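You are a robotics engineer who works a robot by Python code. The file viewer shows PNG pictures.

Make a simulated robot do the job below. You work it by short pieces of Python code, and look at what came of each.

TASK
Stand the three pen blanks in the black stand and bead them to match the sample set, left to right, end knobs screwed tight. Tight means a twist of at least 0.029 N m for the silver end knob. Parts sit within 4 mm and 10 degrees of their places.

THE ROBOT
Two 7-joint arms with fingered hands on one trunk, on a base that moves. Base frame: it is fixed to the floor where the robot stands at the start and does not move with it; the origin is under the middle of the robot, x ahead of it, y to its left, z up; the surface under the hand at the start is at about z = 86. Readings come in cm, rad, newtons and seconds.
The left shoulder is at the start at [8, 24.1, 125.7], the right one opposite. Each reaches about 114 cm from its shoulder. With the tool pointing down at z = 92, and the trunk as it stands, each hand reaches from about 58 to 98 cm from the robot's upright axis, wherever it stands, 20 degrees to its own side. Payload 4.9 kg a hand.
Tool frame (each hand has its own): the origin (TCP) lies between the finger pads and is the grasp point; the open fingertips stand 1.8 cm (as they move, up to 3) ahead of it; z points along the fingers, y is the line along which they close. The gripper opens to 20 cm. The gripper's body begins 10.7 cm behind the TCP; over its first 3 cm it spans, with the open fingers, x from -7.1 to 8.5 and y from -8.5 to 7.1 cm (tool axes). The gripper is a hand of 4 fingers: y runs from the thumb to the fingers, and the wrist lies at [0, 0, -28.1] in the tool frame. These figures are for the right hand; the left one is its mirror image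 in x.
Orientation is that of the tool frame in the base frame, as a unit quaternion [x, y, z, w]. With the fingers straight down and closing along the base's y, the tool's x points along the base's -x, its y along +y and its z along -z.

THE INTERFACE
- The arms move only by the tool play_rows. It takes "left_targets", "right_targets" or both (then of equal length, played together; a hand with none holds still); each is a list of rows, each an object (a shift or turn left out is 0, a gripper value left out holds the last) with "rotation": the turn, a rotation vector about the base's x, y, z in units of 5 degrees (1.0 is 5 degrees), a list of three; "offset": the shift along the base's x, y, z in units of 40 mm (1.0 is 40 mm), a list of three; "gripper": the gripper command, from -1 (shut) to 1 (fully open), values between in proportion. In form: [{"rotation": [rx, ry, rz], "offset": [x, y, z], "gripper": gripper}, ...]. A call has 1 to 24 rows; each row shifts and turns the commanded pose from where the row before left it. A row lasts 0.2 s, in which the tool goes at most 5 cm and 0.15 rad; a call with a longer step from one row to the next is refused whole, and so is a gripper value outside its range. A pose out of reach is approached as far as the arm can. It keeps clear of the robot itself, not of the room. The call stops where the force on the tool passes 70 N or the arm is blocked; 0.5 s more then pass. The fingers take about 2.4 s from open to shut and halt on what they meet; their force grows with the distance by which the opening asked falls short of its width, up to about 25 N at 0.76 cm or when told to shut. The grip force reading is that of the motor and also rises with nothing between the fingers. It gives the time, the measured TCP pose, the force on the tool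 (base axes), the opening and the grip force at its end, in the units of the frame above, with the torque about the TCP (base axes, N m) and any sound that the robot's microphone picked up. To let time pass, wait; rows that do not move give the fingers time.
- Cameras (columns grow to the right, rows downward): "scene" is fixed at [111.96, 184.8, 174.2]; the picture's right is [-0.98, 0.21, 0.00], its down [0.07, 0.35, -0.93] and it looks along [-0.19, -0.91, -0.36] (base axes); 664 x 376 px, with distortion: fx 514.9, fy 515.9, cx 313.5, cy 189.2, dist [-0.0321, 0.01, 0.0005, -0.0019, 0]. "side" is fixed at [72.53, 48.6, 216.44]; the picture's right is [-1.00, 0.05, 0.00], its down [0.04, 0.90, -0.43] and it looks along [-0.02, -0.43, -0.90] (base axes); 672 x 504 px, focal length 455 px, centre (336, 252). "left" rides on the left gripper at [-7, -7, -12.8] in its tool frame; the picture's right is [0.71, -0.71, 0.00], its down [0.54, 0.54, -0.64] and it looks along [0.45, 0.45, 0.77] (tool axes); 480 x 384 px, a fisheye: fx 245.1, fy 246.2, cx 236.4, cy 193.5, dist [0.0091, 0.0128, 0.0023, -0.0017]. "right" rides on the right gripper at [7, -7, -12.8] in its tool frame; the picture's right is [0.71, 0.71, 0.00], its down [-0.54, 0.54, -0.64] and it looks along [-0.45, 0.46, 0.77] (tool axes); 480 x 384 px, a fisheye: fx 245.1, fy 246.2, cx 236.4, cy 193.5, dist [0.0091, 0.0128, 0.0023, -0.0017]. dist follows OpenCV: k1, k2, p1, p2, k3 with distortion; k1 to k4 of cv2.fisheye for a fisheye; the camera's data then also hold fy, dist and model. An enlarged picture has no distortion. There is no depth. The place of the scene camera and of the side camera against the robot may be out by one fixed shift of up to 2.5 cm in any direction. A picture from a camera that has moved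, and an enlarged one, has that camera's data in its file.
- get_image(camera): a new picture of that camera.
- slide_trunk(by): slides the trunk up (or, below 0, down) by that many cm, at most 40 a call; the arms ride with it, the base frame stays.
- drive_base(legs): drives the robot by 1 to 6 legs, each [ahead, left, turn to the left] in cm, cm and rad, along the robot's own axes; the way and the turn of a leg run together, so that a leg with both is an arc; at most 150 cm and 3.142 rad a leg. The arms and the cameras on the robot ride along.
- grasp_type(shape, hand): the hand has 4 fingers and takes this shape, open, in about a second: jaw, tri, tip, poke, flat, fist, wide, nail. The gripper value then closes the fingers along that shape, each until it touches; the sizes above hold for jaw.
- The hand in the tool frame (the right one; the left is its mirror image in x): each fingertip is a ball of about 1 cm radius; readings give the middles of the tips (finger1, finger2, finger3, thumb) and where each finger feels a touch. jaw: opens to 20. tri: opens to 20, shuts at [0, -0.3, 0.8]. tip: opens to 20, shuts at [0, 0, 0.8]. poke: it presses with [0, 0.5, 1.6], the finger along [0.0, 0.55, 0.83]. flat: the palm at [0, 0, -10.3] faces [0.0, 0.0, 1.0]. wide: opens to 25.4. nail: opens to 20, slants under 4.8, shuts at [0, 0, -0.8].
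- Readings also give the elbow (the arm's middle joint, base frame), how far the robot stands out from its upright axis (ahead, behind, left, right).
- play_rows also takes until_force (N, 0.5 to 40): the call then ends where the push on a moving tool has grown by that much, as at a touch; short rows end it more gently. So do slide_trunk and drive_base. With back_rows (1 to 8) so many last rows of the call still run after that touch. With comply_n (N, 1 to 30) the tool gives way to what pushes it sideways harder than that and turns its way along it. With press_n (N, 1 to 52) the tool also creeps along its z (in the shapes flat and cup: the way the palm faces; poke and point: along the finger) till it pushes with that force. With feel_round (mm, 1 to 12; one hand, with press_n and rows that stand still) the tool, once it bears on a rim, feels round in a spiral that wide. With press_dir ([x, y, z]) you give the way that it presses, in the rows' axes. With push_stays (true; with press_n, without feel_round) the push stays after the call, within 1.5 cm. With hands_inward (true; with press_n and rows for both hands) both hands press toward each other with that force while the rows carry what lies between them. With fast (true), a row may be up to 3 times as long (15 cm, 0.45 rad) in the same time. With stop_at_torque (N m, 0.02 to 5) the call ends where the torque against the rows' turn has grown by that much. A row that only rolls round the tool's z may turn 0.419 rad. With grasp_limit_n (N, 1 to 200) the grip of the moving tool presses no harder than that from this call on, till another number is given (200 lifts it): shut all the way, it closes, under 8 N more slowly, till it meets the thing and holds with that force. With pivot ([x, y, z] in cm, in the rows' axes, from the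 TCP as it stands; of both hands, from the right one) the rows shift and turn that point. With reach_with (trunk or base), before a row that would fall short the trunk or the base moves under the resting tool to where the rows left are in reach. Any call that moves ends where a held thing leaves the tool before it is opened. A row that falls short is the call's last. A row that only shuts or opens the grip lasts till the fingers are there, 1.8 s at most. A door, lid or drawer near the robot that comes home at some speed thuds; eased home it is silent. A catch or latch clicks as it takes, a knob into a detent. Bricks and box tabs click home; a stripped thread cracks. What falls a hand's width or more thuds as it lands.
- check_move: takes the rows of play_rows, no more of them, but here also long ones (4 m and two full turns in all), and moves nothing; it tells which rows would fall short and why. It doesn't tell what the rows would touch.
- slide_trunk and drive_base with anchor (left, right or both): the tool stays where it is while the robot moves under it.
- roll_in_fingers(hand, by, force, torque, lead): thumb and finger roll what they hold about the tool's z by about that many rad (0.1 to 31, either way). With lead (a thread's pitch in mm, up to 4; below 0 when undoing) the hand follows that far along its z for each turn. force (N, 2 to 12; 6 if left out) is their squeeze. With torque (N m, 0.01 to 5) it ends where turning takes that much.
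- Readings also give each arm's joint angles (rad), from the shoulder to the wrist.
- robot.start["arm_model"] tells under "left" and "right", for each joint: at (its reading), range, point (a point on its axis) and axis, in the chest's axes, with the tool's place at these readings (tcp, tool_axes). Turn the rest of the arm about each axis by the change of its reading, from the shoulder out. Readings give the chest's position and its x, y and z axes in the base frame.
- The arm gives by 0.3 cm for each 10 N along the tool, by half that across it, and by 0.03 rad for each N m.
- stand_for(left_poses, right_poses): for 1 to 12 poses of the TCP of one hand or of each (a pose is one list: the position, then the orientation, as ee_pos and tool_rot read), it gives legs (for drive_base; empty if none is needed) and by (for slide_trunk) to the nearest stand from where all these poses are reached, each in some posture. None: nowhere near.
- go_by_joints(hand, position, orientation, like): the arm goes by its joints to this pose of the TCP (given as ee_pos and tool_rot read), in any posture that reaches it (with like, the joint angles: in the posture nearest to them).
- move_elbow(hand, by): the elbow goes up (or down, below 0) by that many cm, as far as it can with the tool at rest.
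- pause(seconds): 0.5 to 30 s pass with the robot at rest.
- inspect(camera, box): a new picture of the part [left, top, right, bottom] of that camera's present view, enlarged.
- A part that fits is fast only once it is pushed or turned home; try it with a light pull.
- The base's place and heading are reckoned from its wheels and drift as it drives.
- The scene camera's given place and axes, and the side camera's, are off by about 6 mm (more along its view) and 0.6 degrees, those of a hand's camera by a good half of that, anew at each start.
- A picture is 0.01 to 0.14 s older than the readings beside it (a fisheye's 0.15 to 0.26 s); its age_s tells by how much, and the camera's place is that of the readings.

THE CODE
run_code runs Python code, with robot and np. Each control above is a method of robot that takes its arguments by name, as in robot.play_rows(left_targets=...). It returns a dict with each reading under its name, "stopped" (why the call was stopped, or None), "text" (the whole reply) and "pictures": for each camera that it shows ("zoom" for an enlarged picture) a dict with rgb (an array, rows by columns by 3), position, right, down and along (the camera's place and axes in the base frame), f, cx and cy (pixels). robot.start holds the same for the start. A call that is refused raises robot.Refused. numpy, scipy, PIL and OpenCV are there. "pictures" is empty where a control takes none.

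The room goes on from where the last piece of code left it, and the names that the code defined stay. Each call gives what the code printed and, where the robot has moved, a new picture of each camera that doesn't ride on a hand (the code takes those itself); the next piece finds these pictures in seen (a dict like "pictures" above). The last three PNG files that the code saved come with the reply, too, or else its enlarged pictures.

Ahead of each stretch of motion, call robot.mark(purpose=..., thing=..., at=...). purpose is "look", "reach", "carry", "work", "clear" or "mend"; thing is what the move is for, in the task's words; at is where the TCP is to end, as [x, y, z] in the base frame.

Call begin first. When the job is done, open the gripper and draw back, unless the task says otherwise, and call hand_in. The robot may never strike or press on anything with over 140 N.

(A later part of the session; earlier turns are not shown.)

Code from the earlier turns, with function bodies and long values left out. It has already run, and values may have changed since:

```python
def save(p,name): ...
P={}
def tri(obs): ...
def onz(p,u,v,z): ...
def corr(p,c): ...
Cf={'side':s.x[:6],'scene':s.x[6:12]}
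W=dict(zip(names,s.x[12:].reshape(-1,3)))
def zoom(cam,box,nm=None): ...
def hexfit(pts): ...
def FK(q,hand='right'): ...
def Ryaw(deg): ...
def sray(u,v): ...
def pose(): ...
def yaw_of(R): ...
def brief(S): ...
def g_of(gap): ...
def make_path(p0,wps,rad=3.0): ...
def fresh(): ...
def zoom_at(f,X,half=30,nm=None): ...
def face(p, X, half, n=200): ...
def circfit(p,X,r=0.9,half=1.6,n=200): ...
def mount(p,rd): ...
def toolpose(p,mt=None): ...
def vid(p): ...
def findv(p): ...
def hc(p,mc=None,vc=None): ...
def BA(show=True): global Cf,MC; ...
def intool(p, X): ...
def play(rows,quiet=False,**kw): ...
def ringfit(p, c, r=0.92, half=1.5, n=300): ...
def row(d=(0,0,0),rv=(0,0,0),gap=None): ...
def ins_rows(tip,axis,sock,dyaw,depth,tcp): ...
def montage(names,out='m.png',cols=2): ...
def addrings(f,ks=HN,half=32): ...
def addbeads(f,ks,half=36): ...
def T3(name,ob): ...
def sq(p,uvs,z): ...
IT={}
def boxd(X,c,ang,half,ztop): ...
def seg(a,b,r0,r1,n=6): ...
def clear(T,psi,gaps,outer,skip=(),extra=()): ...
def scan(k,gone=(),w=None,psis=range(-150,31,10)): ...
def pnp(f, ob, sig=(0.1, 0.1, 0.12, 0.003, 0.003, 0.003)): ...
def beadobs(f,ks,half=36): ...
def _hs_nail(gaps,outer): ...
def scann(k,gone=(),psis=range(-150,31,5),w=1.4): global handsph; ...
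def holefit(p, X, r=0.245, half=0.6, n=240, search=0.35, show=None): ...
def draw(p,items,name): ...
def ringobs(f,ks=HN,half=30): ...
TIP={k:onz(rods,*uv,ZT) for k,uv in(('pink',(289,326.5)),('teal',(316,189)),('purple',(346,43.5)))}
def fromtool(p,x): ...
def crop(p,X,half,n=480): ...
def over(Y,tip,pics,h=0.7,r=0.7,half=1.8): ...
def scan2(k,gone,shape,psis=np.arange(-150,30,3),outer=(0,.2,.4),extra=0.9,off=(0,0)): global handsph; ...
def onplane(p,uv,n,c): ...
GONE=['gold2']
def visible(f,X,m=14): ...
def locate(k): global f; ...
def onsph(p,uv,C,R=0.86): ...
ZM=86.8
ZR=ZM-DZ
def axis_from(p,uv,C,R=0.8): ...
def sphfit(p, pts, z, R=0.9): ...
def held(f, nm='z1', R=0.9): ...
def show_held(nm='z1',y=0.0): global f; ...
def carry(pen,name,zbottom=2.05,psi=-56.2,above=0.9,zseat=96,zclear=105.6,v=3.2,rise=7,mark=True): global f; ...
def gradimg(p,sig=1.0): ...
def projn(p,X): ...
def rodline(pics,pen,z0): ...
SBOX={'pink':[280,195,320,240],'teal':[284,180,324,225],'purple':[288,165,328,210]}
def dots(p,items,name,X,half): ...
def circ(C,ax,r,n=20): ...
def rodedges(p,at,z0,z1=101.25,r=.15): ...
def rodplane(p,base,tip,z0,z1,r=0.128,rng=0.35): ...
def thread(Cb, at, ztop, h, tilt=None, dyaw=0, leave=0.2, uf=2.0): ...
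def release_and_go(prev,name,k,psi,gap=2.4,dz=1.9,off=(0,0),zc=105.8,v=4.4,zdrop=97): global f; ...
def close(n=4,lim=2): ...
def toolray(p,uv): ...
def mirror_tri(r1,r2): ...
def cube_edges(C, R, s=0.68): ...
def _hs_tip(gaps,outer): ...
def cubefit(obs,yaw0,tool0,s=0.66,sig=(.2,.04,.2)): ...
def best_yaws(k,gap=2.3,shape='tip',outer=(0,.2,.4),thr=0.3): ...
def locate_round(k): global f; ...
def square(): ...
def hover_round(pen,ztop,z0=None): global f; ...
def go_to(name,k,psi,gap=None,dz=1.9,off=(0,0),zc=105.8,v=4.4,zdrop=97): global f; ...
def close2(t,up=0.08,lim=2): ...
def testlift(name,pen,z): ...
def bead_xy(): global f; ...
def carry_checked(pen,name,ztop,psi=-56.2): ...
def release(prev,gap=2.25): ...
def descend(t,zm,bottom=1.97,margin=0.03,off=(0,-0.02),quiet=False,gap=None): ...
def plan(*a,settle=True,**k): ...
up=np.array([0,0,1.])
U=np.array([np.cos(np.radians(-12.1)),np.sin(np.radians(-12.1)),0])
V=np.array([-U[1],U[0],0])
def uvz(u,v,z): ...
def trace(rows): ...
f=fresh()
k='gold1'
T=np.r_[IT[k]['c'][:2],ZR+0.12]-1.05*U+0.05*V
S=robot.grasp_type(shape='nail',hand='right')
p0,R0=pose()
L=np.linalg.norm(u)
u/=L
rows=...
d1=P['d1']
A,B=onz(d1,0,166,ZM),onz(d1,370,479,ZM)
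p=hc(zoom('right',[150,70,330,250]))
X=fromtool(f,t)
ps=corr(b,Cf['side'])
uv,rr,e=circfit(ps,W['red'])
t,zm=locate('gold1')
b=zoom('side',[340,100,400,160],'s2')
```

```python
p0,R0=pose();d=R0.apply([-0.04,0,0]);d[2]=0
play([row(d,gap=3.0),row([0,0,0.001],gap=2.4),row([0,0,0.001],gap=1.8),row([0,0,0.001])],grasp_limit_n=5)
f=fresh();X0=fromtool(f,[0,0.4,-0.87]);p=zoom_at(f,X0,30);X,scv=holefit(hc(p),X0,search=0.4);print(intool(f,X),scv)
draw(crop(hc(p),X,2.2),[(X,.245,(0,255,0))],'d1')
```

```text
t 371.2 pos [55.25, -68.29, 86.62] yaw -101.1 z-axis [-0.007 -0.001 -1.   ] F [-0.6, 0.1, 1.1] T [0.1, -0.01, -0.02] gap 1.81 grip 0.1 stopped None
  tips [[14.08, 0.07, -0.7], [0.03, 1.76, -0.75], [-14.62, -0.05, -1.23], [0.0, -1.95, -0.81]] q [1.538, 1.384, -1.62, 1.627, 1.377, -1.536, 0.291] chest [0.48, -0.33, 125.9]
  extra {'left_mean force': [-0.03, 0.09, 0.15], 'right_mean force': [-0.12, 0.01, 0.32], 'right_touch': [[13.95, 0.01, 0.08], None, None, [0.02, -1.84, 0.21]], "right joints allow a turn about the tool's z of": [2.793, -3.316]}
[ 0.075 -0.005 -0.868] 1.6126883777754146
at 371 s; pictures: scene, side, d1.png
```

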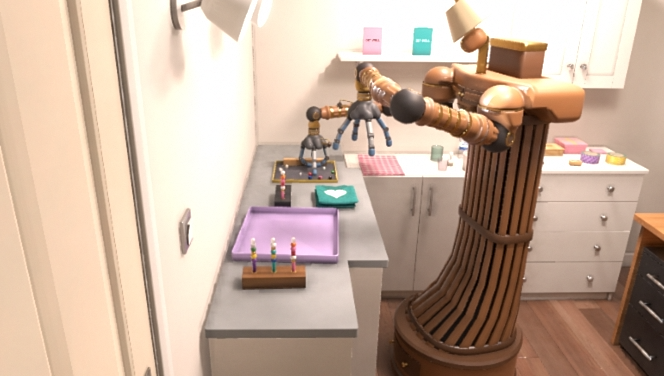

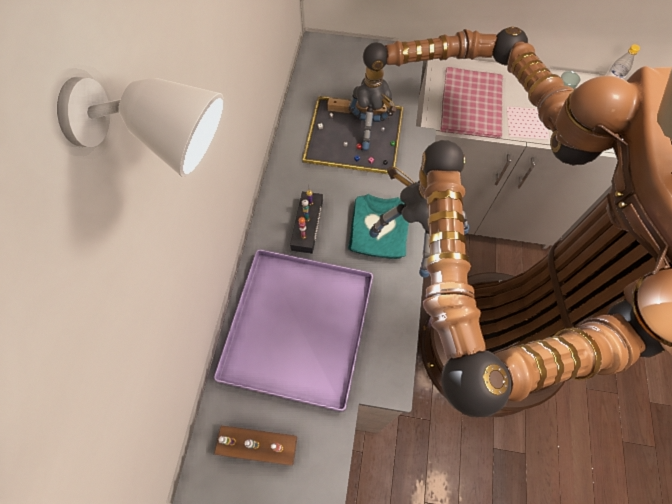

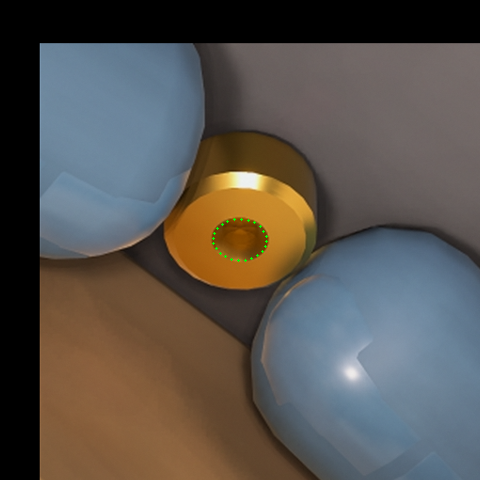

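```python
p0,R0=pose();d=R0.apply([0.05,0,0]);d[2]=0
play([row(d),{'gripper':-1}],grasp_limit_n=5,press_n=3);square()
f=fresh();zoom('right',[200,140,280,220],'z0')
robot.mark(purpose='carry',thing='gold spacer',at=[float(TIP['purple'][0]),float(TIP['purple'][1]),97.5])
play([row([0,0,0.15]),row([0,0,0.3]),row(0.1*V-0.1*U+[0,0,0.5]),row(0.1*V-0.1*U+[0,0,0.5])]);square()
f=fresh();zoom('right',[200,140,280,220],'z1');b=zoom('side',[340,100,400,160],'s2');montage(['z0','z1','s2'],cols=3)
ps=corr(b,Cf['side']);uv,rr,e=circfit(ps,W['red']);print(onz(ps,*uv,87.6),W['red'],rr,e)
```

```text
t 372.5 pos [55.12, -68.11, 86.71] yaw -101.0 z-axis [-0.004  0.002 -1.   ] F [0.9, 1.2, 3.3] T [0.35, -0.07, 0.03] gap 1.18 grip 4.8 stopped None
  tips [[13.92, -0.03, -0.75], [0.01, 1.48, -0.85], [-13.51, 0.0, -0.51], [0.0, -1.33, -0.89]] q [1.539, 1.382, -1.62, 1.628, 1.379, -1.536, 0.29] chest [0.46, -0.3, 125.91]
  extra {'right_touch': [[13.83, 0.01, 0.1], [0.1, 0.77, -0.59], None, [-0.06, -0.62, -0.57]], "right joints allow a turn about the tool's z of": [2.793, -3.316]}
   contact skew 0.08  mean x 0.02  half width 0.70  gap 1.18
t 373.8 pos [54.96, -67.89, 87.93] yaw -101.1 z-axis [-0.009 -0.005 -1.   ] F [0.1, 0.0, 0.7] T [0.02, 0.0, -0.01] gap 0.9 grip 5.2 stopped None
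  tips [[13.17, 0.01, -0.21], [-0.01, 1.35, -0.85], [-12.14, 0.01, 0.4], [-0.06, -1.28, -0.95]] q [1.545, 1.395, -1.604, 1.648, 1.388, -1.555, 0.302] chest [0.48, -0.33, 125.9]
  extra {'right_touch': [None, [0.11, 0.63, -0.14], None, [0.11, -0.59, 0.07]], "right joints allow a turn about the tool's z of": [2.793, -3.316]}
   contact skew 0.00  mean x 0.11  half width 0.61  gap 0.90
[ 60.109 -55.058  87.6  ] [ 60.109 -55.053  87.598] 0.880473539501043 0.006971131372640558
at 374 s; pictures: scene, side, z0.png, z1.png, s2.png
```

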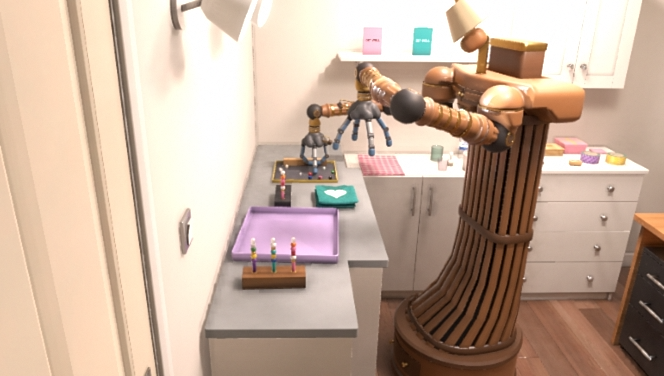

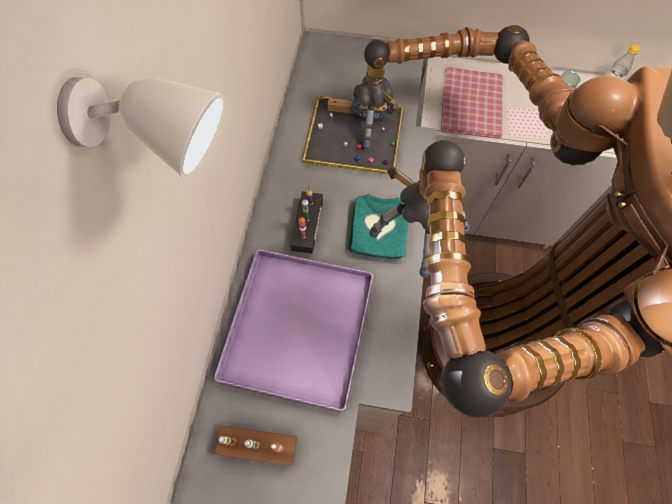

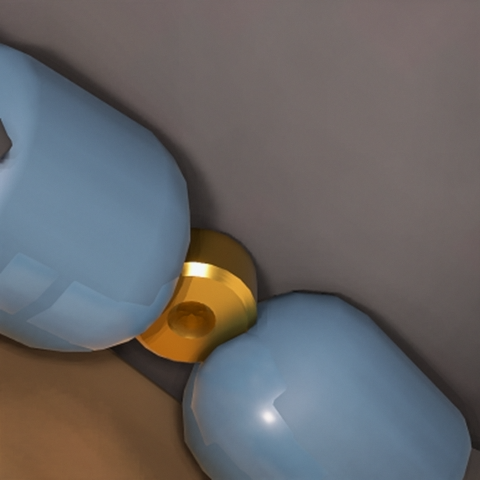

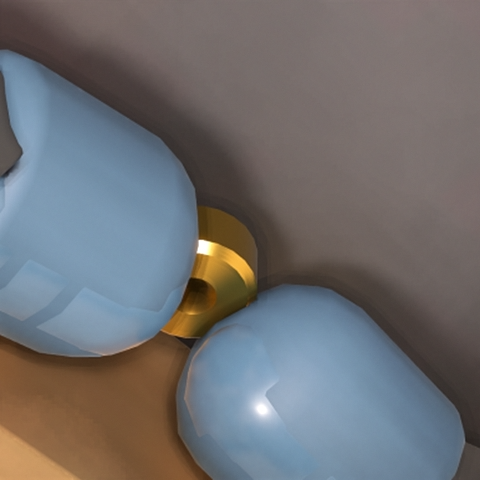

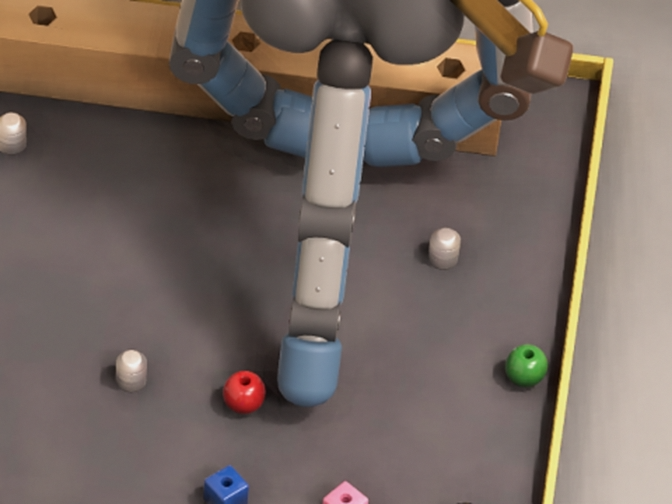

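```python
GONE.append('gold1')
p0,R0=pose()
play(plan([p0+[0,0,3.2],p0+[0,0,5.5]+1.5*V],R0,v=2.0,rad=1.2,v0=0.5,v1=1.0),quiet=True);square();print(S['right_touch'])
f=fresh();zoom('right',[200,140,280,220],'z0')
tp=S['right_touch']
if not S['stopped'] and tp and tp[1] and tp[3] and abs(tp[1][0]+tp[3][0])/2<0.2:
    carry('purple','gold spacer',zbottom=0.5,above=1.2,v=3.3,rise=3,mark=False,zclear=105.0);square()
    f=fresh();pnp(f,ringobs(f))
    ph=hc(zoom('right',[195,130,275,220]));ps=corr(zoom('side',SBOX['purple']),Cf['side'])
    X=fromtool(f,[0,0,-0.5]);print(X)
    P['o0']=crop(ph,X,1.3);P['o1']=crop(ps,X,1.3);montage(['o0','o1'])
```

```text
contact skew -0.07  mean x 0.09  half width 0.65  gap 0.90
[None, [0.02, 0.73, -0.03], None, [0.16, -0.57, 0.03]]
t 379.5 pos [77.79, -30.46, 103.02] yaw -56.3 z-axis [ 0.     0.009 -1.   ] F [-0.5, 0.8, 0.6] T [0.02, -0.01, 0.01] gap 0.9 grip 5.2 stopped None
  tips [[13.17, 0.01, -0.21], [-0.01, 1.35, -0.85], [-12.14, 0.01, 0.4], [-0.06, -1.28, -0.95]] q [0.789, 1.581, -1.454, 1.463, 1.573, -1.679, 0.087] chest [0.71, -0.13, 125.64]
  extra {'right_touch': [None, [0.09, 0.74, -0.12], None, [0.05, -0.6, 0.01]], "right joints allow a turn about the tool's z of": [2.793, -2.967]}
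   contact skew 0.02  mean x 0.07  half width 0.67  gap 0.90
view [ 0.108 -0.031 -0.181] [-3.168 -0.851  2.926] rms 0.36
[ 77.929 -30.457 103.458]
at 380 s; pictures: scene, side, z0.png, m.png
```

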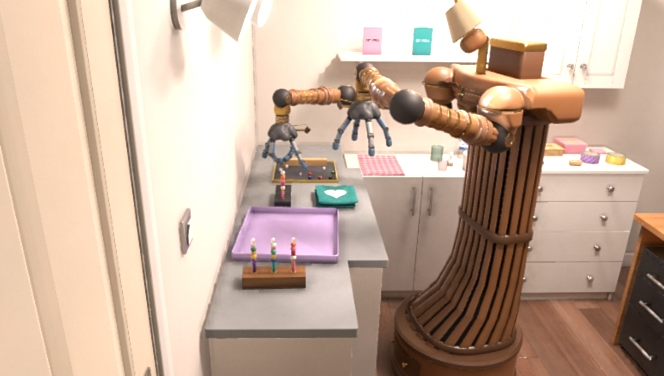

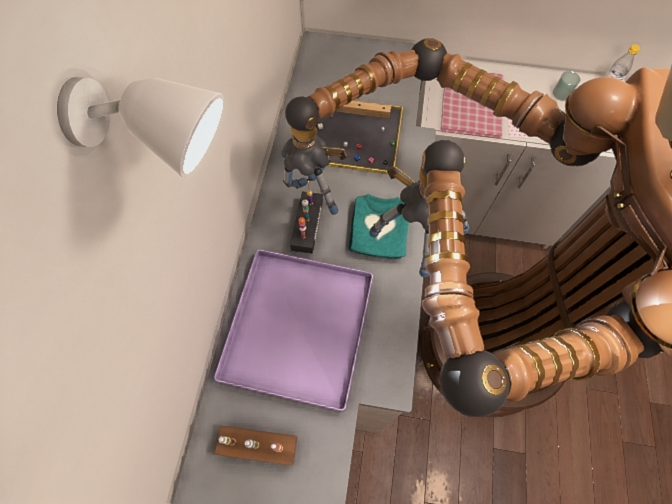

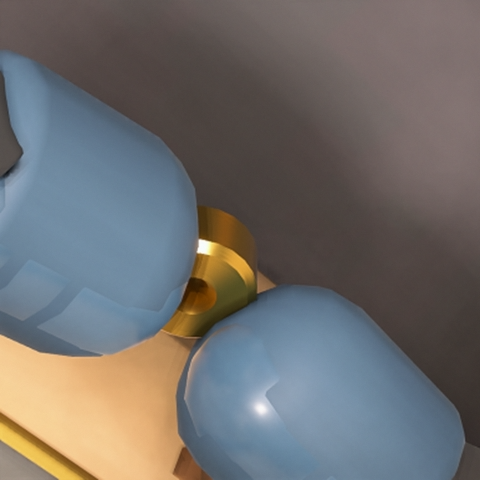

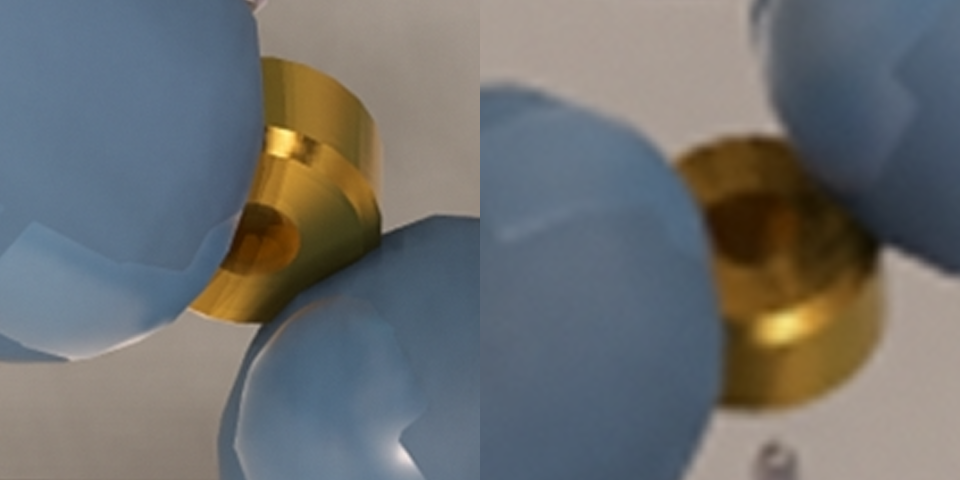

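```python
H,e=tri([(P['o0'],255,240),(P['o1'],752-480,229)]);print(H,e,intool(f,H))
ztop=97.25
at=rodline([(ph,101.1),(ps,101.1)],'purple',ztop+0.4)
print(at(101.5),at(ztop),at(90.68),TIP['purple'])
for p,nm in((ph,'o2'),(ps,'o3')):
    dots(p,[(circ(H,up,.245),(0,255,0)),(circ(H,up,.6,30),(0,255,255)),(circ(H-[0,0,.1],up,.7,30),(0,255,255)),(circ(H-[0,0,.6],up,.7,30),(255,0,255)),(rodedges(p,at,ztop+.3,r=.128),(0,0,255)),(circ(at(ztop),up,.245,12),(255,255,0))],nm,H-[0,0,2.4],2.6)
montage(['o2','o3'])
```

```text
[ 77.743 -30.336 103.719] [np.float64(0.005361501131919933), np.float64(0.0053615011319176785)] [ 0.207 -0.085 -0.76 ]
[ 77.745 -30.412 101.5  ] [ 77.732 -30.47   97.25 ] [ 77.71  -30.562  90.68 ] [ 77.743 -30.442 101.5  ]
at 380 s; pictures: m.png
```

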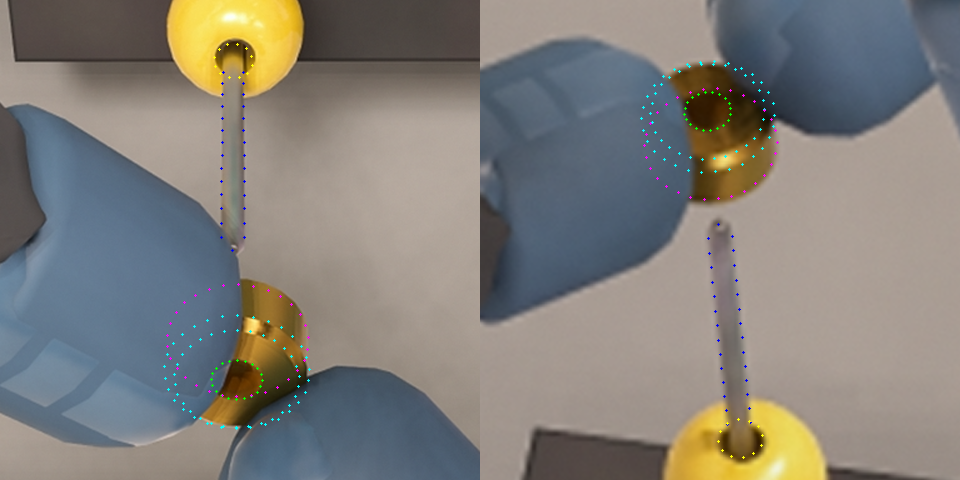

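```python
TIP['purple']=at(101.5)
thread(H-[0,0,0.74],at,ztop,0.74,leave=0.2);square()
f=fresh()
c=zoom('right',[195,130,275,220],'s3')
best_yaws('green',2.25,thr=0.0)
```

```text
17 rows; shift [ 0.003 -0.076  0.   ] turn [0. 0. 0.] down 5.53
t 383.1 pos [77.7, -30.58, 97.5] yaw -56.3 z-axis [ 0.003  0.01  -1.   ] F [0.0, -0.4, -0.3] T [-0.03, 0.0, -0.01] gap 0.9 grip 4.6 stopped None
  tips [[13.17, 0.01, -0.21], [-0.01, 1.35, -0.85], [-12.14, 0.01, 0.4], [-0.06, -1.28, -0.95]] q [0.794, 1.511, -1.503, 1.47, 1.508, -1.623, 0.084] chest [0.63, -0.23, 126.06]
  extra {'right_touch': [None, [0.07, 0.66, -0.05], None, [0.04, -0.69, -0.02]], "right joints allow a turn about the tool's z of": [2.967, -2.967]}
went down 5.52
   contact skew 0.02  mean x 0.06  half width 0.68  gap 0.90
green [(-21, 0.02), (-18, 0.13), (-15, 0.23), (-12, 0.34), (-9, 0.23), (-6, 0.12), (-3, 0.01)]
  best (0.34, np.int64(-12), [(0.34, 'rim-u'), (2.08, 'red')])
at 383 s; pictures: scene, side, s3.png
```

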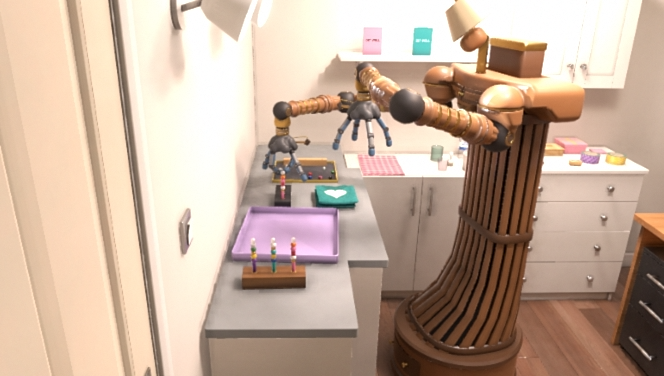

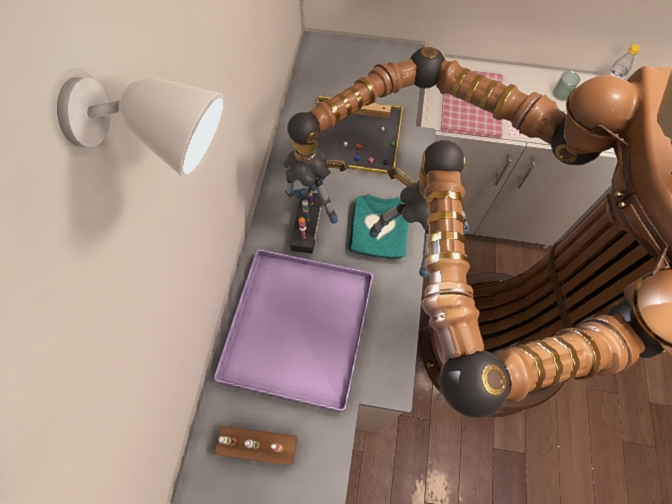

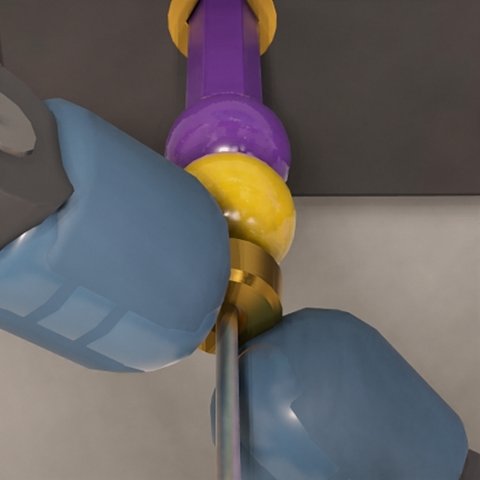

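```python
release('gold spacer',gap=2.4)
p0,R0=pose()
play(plan([(p0[0],p0[1],105.6)],R0,v=3.0,v0=0.8,v1=1.0,settle=False),quiet=True)
k='green';T=np.r_[IT[k]['c'][:2],ZR+1.95]
robot.mark(purpose='reach',thing='green round bead',at=T.tolist())
S=robot.grasp_type(shape='tip',hand='right')
p0,R0=pose();u=np.r_[p0[:2]-T[:2],0];L=np.linalg.norm(u);u/=L
rows=plan([np.r_[(T+u*9)[:2],104.5],(T[0],T[1],97.5),T+[0,0,2.1]],Ryaw(-12.1),v=3.5,rad=2.6,turn=(0.05,0.8),v0=1.2,v1=0.5)
rows[0]['gripper']=g_of(2.2)
print(len(rows),[float(round(p[2],1)) for p,y in trace(rows)])
play(rows)
t,zm=locate_round('green')
p=hc(zoom('right',[170,90,310,230]));X=W['green']
u0,v0=X@U,X@V;print(u0,v0)
dots(p,[([uvz(57.25,v,87.95) for v in np.arange(-50,-40,.25)],(255,0,0)),(circ(X,X-p['position'],.9,30),(0,255,0))],'o0',X,5.5)
save(P['o0'],'o0.png')
```

```text
17 [105.5, 105.4, 105.3, 105.2, 105.1, 104.9, 104.8, 104.7, 104.6, 103.5, 101.5, 99.4, 96.9, 93.7, 91.6, 90.6, 90.6]
t 390.9 pos [47.99, -56.03, 90.73] yaw -12.1 z-axis [ 0.002 -0.    -1.   ] F [-0.8, -0.7, -0.6] T [-0.02, -0.02, 0.02] gap 2.61 grip 4.5 stopped None
  tips [[12.93, 0.08, -0.03], [-0.02, 1.4, 0.52], [-13.16, 0.02, -0.19], [-0.01, -1.87, 0.48]] q [1.667, 1.379, -1.609, 2.07, 1.382, -1.627, -0.96] chest [0.46, -0.28, 126.05]
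  extra {"right joints allow a turn about the tool's z of": [4.014, -1.92]}
view [-0.034 -0.003 -0.067] [-0.291  1.334  0.115] rms 0.07
fit 0.894 0.007 in tool [-0.112 -0.022  3.089] mat at 4.14
58.70660802898757 -44.72845858535376
at 391 s; pictures: scene, side, d1.png, o0.png
```

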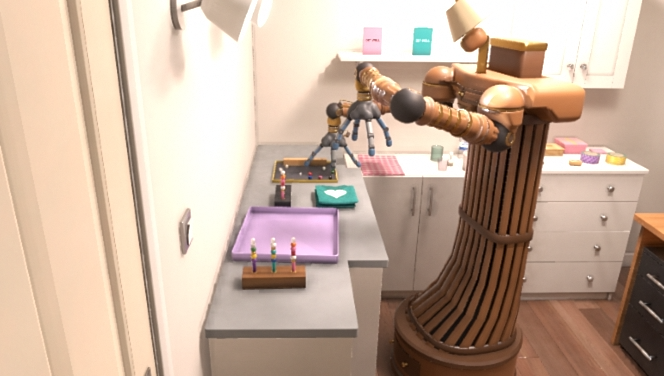

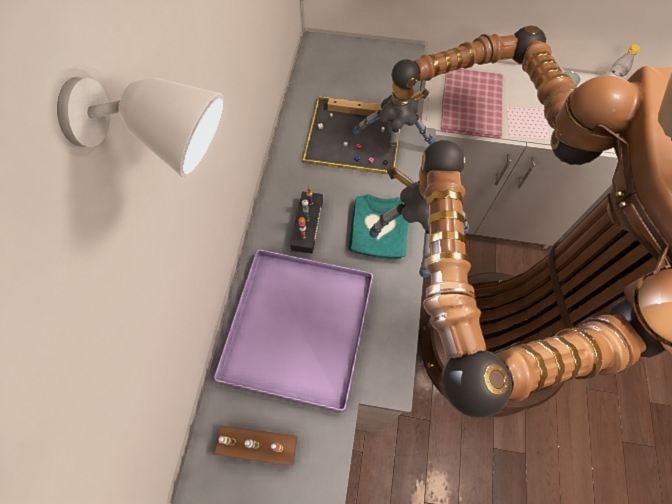

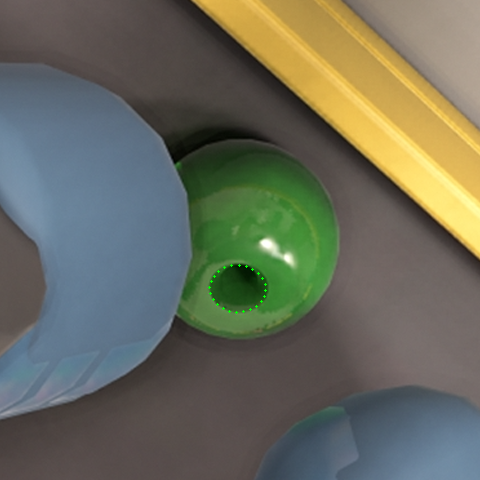

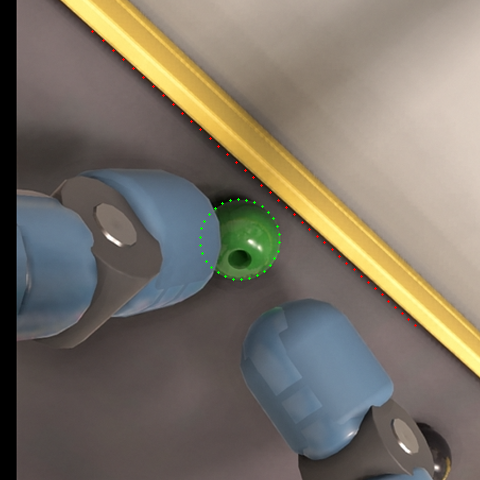

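```python
play([row(gap=3.0)],grasp_limit_n=2)
```

```text
t 391.6 pos [47.87, -56.09, 90.62] yaw -12.1 z-axis [ 0.002 -0.    -1.   ] F [0.2, -0.1, 0.3] T [0.01, -0.04, 0.03] gap 2.97 grip 0.1 stopped None
  tips [[14.44, -0.08, -1.02], [-0.03, 2.37, 0.68], [-14.11, 0.0, -0.98], [0.04, -2.35, 0.8]] q [1.667, 1.379, -1.609, 2.068, 1.382, -1.627, -0.962] chest [0.45, -0.28, 126.06]
  extra {'left_mean force': [-0.05, 0.4, -0.37], 'right_mean force': [0.07, -0.13, 0.12], "right joints allow a turn about the tool's z of": [4.014, -1.92]}
at 392 s; pictures: scene, side
```

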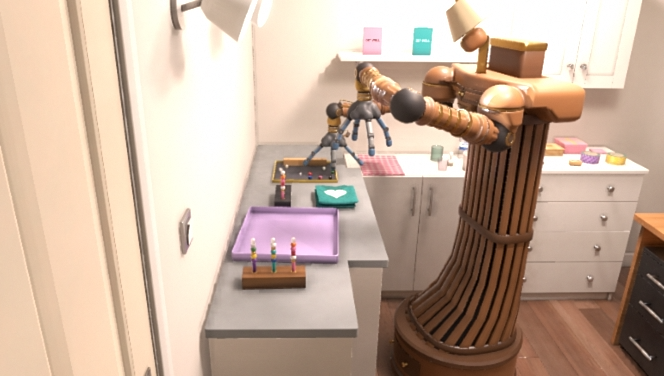

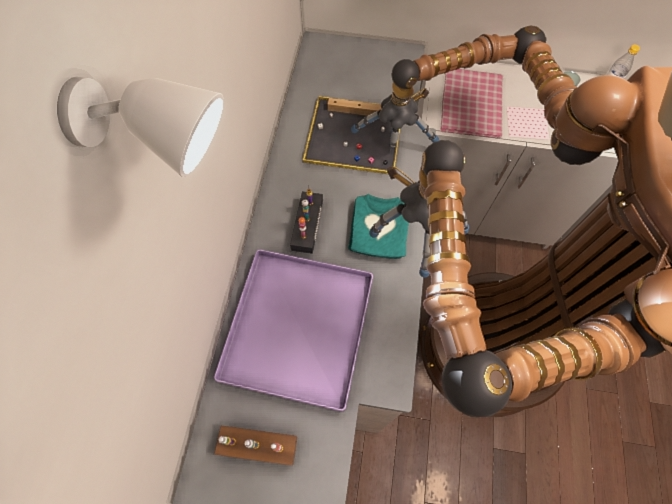

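```python
t,zm=locate_round('green')
descend(t,zm,margin=0.03)
t,zm=locate_round('green')
if abs(t[0])<0.2 and abs(t[1])<0.25:
    p0,R0=pose();d=R0.apply([t[0],t[1]*0.7,0]);d[2]=0.08
    play([dict(row(d),gripper=-1)]+[dict(row([0,0,0.001]),gripper=-1)]*3,grasp_limit_n=2);square();show_held()
```

```text
view [-0.033 -0.022 -0.078] [-0.586  1.466 -0.221] rms 0.08
fit 0.895 0.006 in tool [-0.073  0.054  3.091] mat at 4.14
t 393.3 pos [47.99, -55.9, 88.43] yaw -12.1 z-axis [ 0.002 -0.    -1.   ] F [-0.3, 0.2, -0.5] T [-0.01, 0.0, 0.0] gap 3.01 grip 0.1 stopped None
  tips [[14.45, -0.01, -1.16], [0.03, 2.49, 0.77], [-14.51, 0.0, -1.14], [-0.03, -2.57, 0.85]] q [1.667, 1.353, -1.641, 2.058, 1.344, -1.609, -0.967] chest [0.45, -0.28, 126.05]
  extra {"right joints allow a turn about the tool's z of": [4.014, -1.92]}
skip red 0.8876874370844855 0.008044798959592548
view [0. 0. 0.] [0. 0. 0.] rms nan
fit 0.886 0.004 in tool [-0.02  -0.071  0.955] mat at 2.0
t 394.9 pos [47.99, -56.12, 88.62] yaw -12.1 z-axis [ 0.002 -0.    -1.   ] F [-0.7, -0.3, 0.3] T [0.0, 0.01, -0.01] gap 1.15 grip 2.3 stopped None
  tips [[13.63, 0.01, -0.58], [-0.02, 1.69, 0.75], [-13.9, 0.01, -0.71], [-0.04, -1.49, 0.8]] q [1.669, 1.354, -1.639, 2.058, 1.346, -1.609, -0.969] chest [0.45, -0.28, 126.06]
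  extra {'left_mean force': [-0.01, 0.03, 0.17], 'right_mean force': [-0.08, -0.21, 0.23], 'right_touch': [None, [-0.23, 0.89, 1.06], None, [0.07, -0.7, 0.97]], "right joints allow a turn about the tool's z of": [4.014, -1.92]}
   contact skew -0.15  mean x -0.08  half width 0.79  gap 1.15
   bead at y=0.00: [-0.046  0.     0.994] 0.889 0.018
at 395 s; pictures: scene, side, d1.png, z1.png
```

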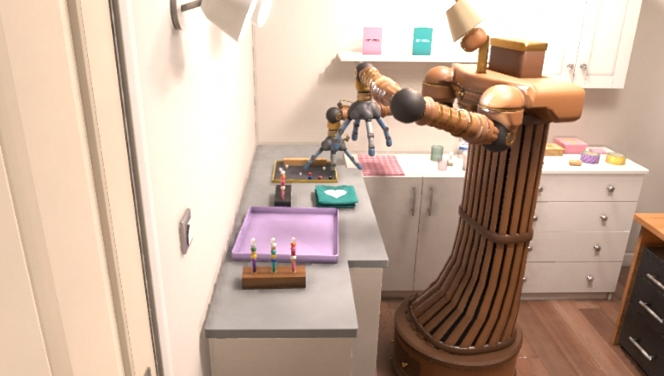

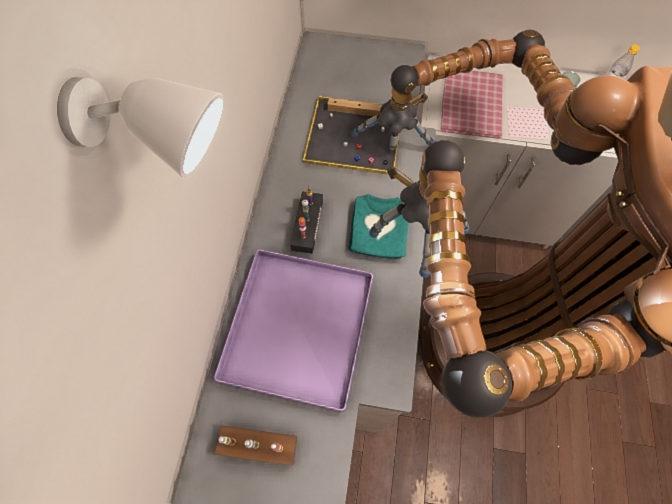

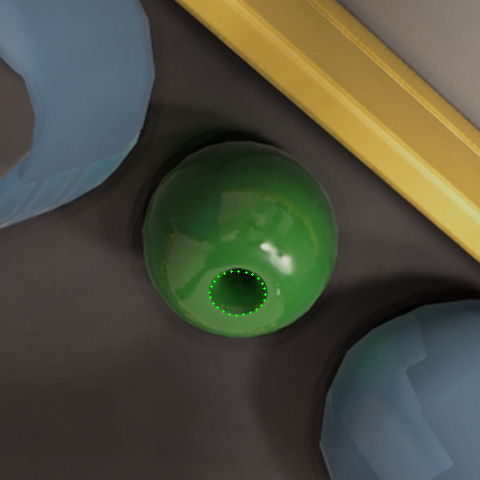

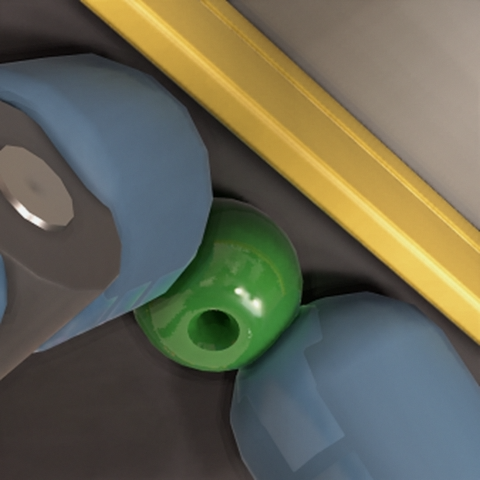

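```python
b00=bead_xy()
testlift('green round bead','purple',99.8);b0=bead_xy();print(b0-b00,S['right_touch'])
```

```text
t 396.1 pos [48.11, -55.97, 89.11] yaw -12.1 z-axis [ 0.002 -0.    -1.   ] F [0.2, -1.0, 0.2] T [-0.03, -0.02, 0.0] gap 1.14 grip 1.6 stopped None
  tips [[13.49, 0.02, -0.37], [-0.02, 1.69, 0.75], [-13.86, -0.03, -0.55], [-0.04, -1.49, 0.8]] q [1.667, 1.358, -1.632, 2.059, 1.353, -1.614, -0.967] chest [0.46, -0.28, 126.06]
  extra {'right_touch': [None, [-0.22, 0.91, 1.01], None, [0.02, -0.72, 1.02]], "right joints allow a turn about the tool's z of": [4.014, -1.92]}
   contact skew -0.12  mean x -0.10  half width 0.81  gap 1.14
   bead at y=-0.03: [-0.    -0.03   0.912] 0.881 0.013
[ 0.002 -0.     0.004] [None, [-0.22, 0.91, 1.01], None, [0.02, -0.72, 1.02]]
at 396 s; pictures: scene, side, z1.png
```

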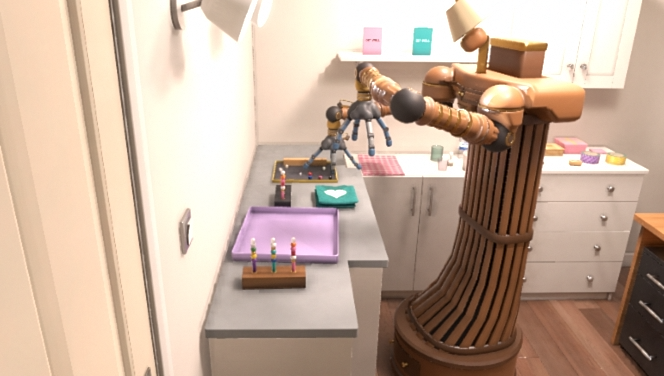

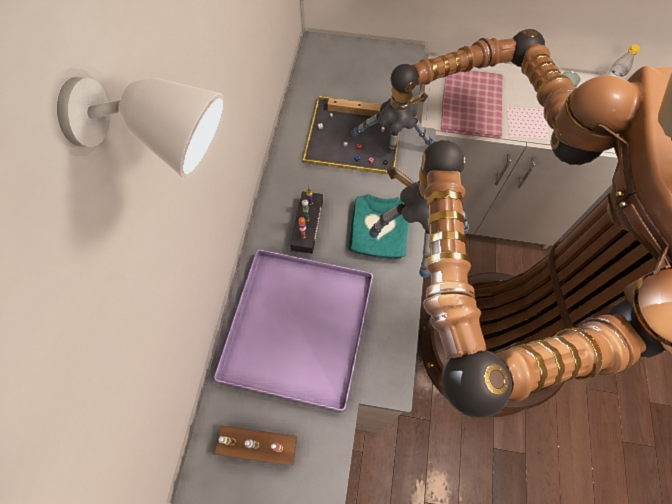

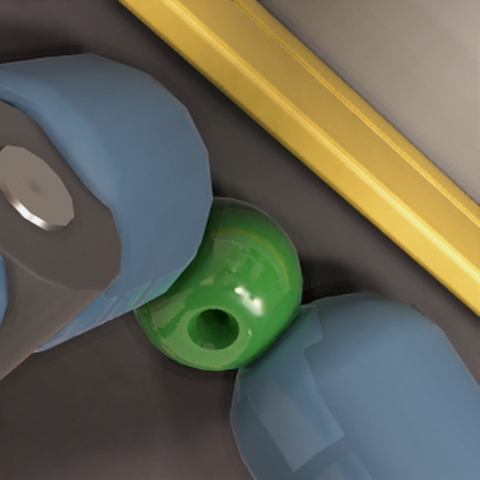

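```python
p0,R0=pose()
play(plan([p0+[0,0,2.5],p0+[0,0,5]+3*U],Ryaw(-17),v=2.2,rad=1.2,turn=(0.5,1),v0=0.5,v1=1.2),quiet=True);b1=bead_xy();print('drift',b1-b0);square()
if not S['stopped'] and np.linalg.norm(b1-b0)<0.12:
    GONE.append('green')
    carry('purple','green round bead',above=1.05,v=3.4,rise=2,mark=False);square()
    if not S['stopped']:C,ah,at=hover_round('purple',97.99)
```

```text
drift [ 0.08   0.    -0.096]
   contact skew -0.12  mean x -0.02  half width 0.78  gap 1.16
at 398 s; pictures: scene, side, z1.png
```

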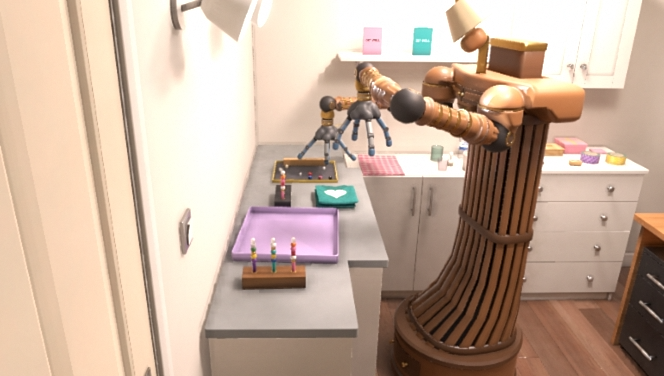

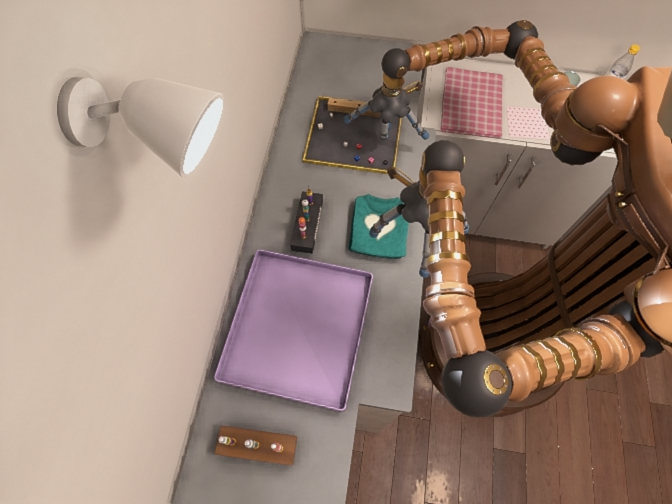

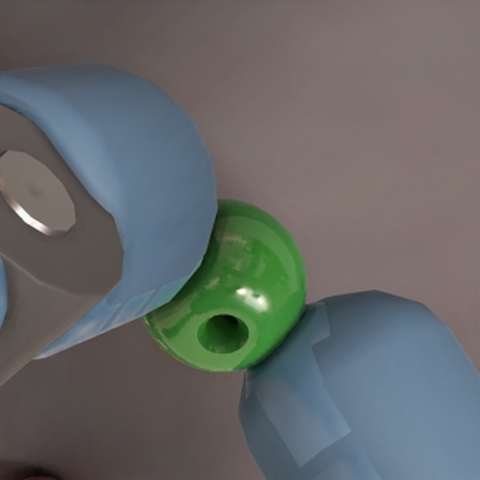

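```python
b2=bead_xy();print(b2-b1,S['right_fingertips'],S['right_touch'])
if np.linalg.norm(b2-b1)<0.04:
    GONE.append('green')
    carry('purple','green round bead',above=1.05,v=3.2,rise=2,mark=False);square()
    if not S['stopped']:C,ah,at=hover_round('purple',97.99)
```

```text
[ 0.002  0.    -0.004] [[13.49, 0.02, -0.37], [0.01, 1.87, 1.02], [-13.66, -0.05, -0.58], [-0.06, -1.41, 0.76]] [None, [-0.14, 1.03, 0.96], None, [0.1, -0.53, 1.01]]
t 401.1 pos [77.78, -30.43, 104.46] yaw -56.1 z-axis [-0.004 -0.007 -1.   ] F [0.9, 0.1, -0.4] T [-0.04, -0.02, -0.03] gap 1.21 grip 1.9 stopped None
  tips [[13.49, 0.02, -0.37], [0.05, 1.56, 0.85], [-13.66, -0.05, -0.58], [0.06, -1.43, 0.79]] q [0.784, 1.637, -1.494, 1.457, 1.621, -1.658, 0.086] chest [0.66, -0.21, 125.91]
  extra {'right_touch': [None, [-0.11, 0.79, 1.0], None, [0.01, -0.71, 1.02]], "right joints allow a turn about the tool's z of": [2.967, -2.967]}
   contact skew -0.06  mean x -0.05  half width 0.75  gap 1.21
view [-0.038 -0.124  0.056] [-2.7    0.539  0.597] rms 0.27
centre [ 77.902 -30.662 103.179] fit [0.869 0.016 0.87  0.015] [0.041 0.041] tool [-0.171  0.129  1.381]
axis hand [0.029 0.01  1.   ] side [-0.001 -0.007  1.   ] 1.92 2.0
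rod tip [ 77.759 -30.36  101.5  ] [ 77.757 -30.361 101.5  ] at stack [ 77.738 -30.434  97.99 ] socket [ 77.707 -30.579  90.68 ] [ 77.692 -30.588  90.671]
at 401 s; pictures: scene, side, z1.png, m.png
```

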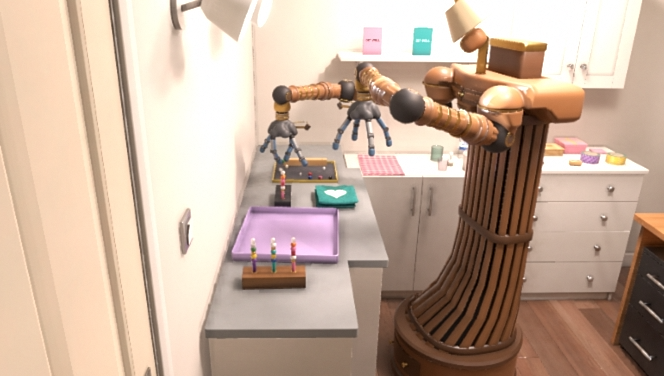

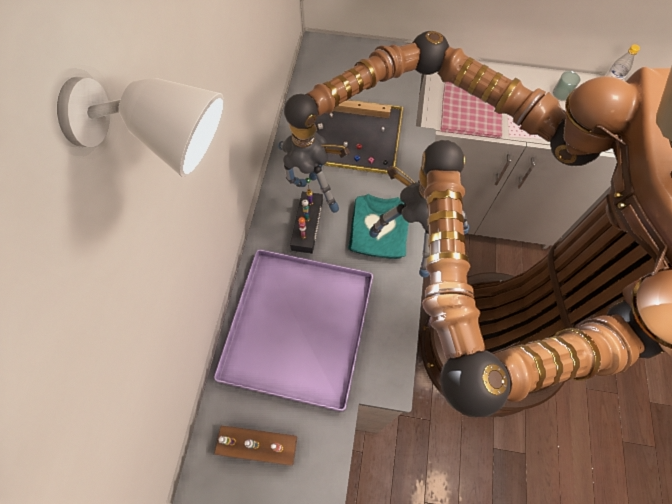

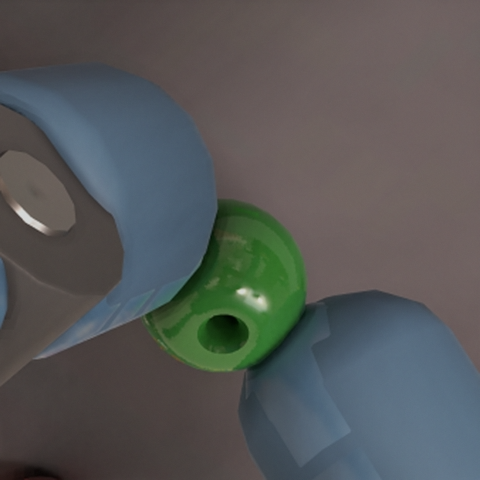

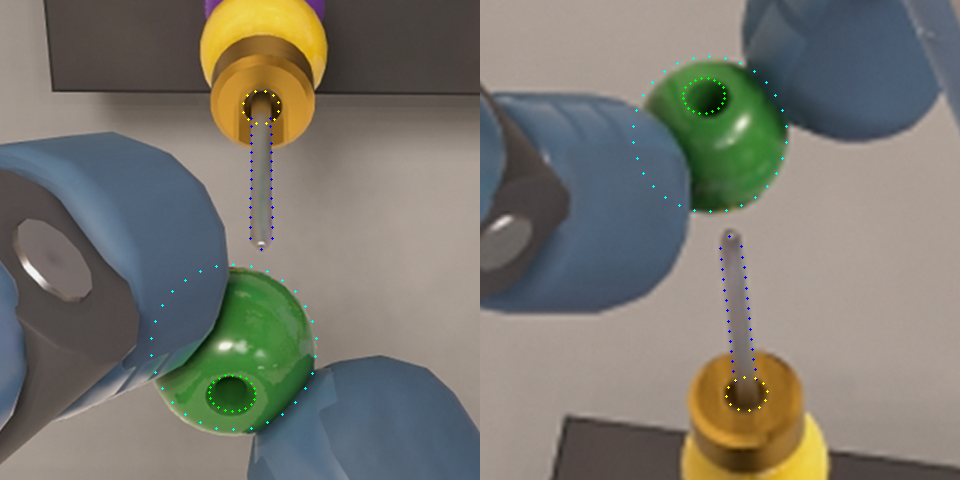

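```python
thread(C-0.8*ah,at,97.99,1.6,leave=0.08);square()
f=fresh()
c=zoom('right',[195,130,275,210],'s3')
T=np.r_[IT['wcube']['c'][:2],ZM+1.95]
for ps in (-170,-167,-164,-80,-77,-74,10,13,16):print(ps,clear(T,ps,(1.2,2.0),(0,.2),tuple(GONE)+('wcube',)))
b=zoom('side',[310,115,332,137],'s2')
```

```text
15 rows; shift [-0.119  0.31   0.   ] turn [0. 0. 0.] down 4.31
t 404.4 pos [77.54, -30.28, 99.95] yaw -56.1 z-axis [-0.    -0.009 -1.   ] F [0.3, -0.8, 0.4] T [0.02, 0.02, -0.02] gap 1.13 grip 2.1 stopped None
  tips [[13.49, 0.02, -0.37], [0.05, 1.56, 0.85], [-13.66, -0.05, -0.58], [0.06, -1.43, 0.79]] q [0.789, 1.604, -1.536, 1.475, 1.593, -1.611, 0.094] chest [0.59, -0.18, 125.05]
  extra {'right_touch': [None, [-0.09, 0.76, 0.95], None, [-0.03, -0.73, 1.0]], "right joints allow a turn about the tool's z of": [2.793, -2.967]}
went down 4.51
   contact skew -0.03  mean x -0.06  half width 0.74  gap 1.13
-170 [(0.98, 'rim+u'), (0.76, 'wall')]
-167 [(0.87, 'rim+u'), (1.06, 'wall')]
-164 [(0.76, 'rim+u'), (0.58, 'rack')]
-80 [(-0.17, 'rim+u'), (1.4, 'rim+u')]
-77 [(-0.14, 'rim+u'), (1.95, 'rim+u')]
-74 [(-0.1, 'rim+u'), (2.32, 'rim+v')]
10 [(0.98, 'rim+u'), (0.76, 'wall')]
13 [(0.87, 'rim+u'), (1.06, 'wall')]
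16 [(0.76, 'rim+u'), (0.58, 'rack')]
at 404 s; pictures: scene, side, s3.png, s2.png
```

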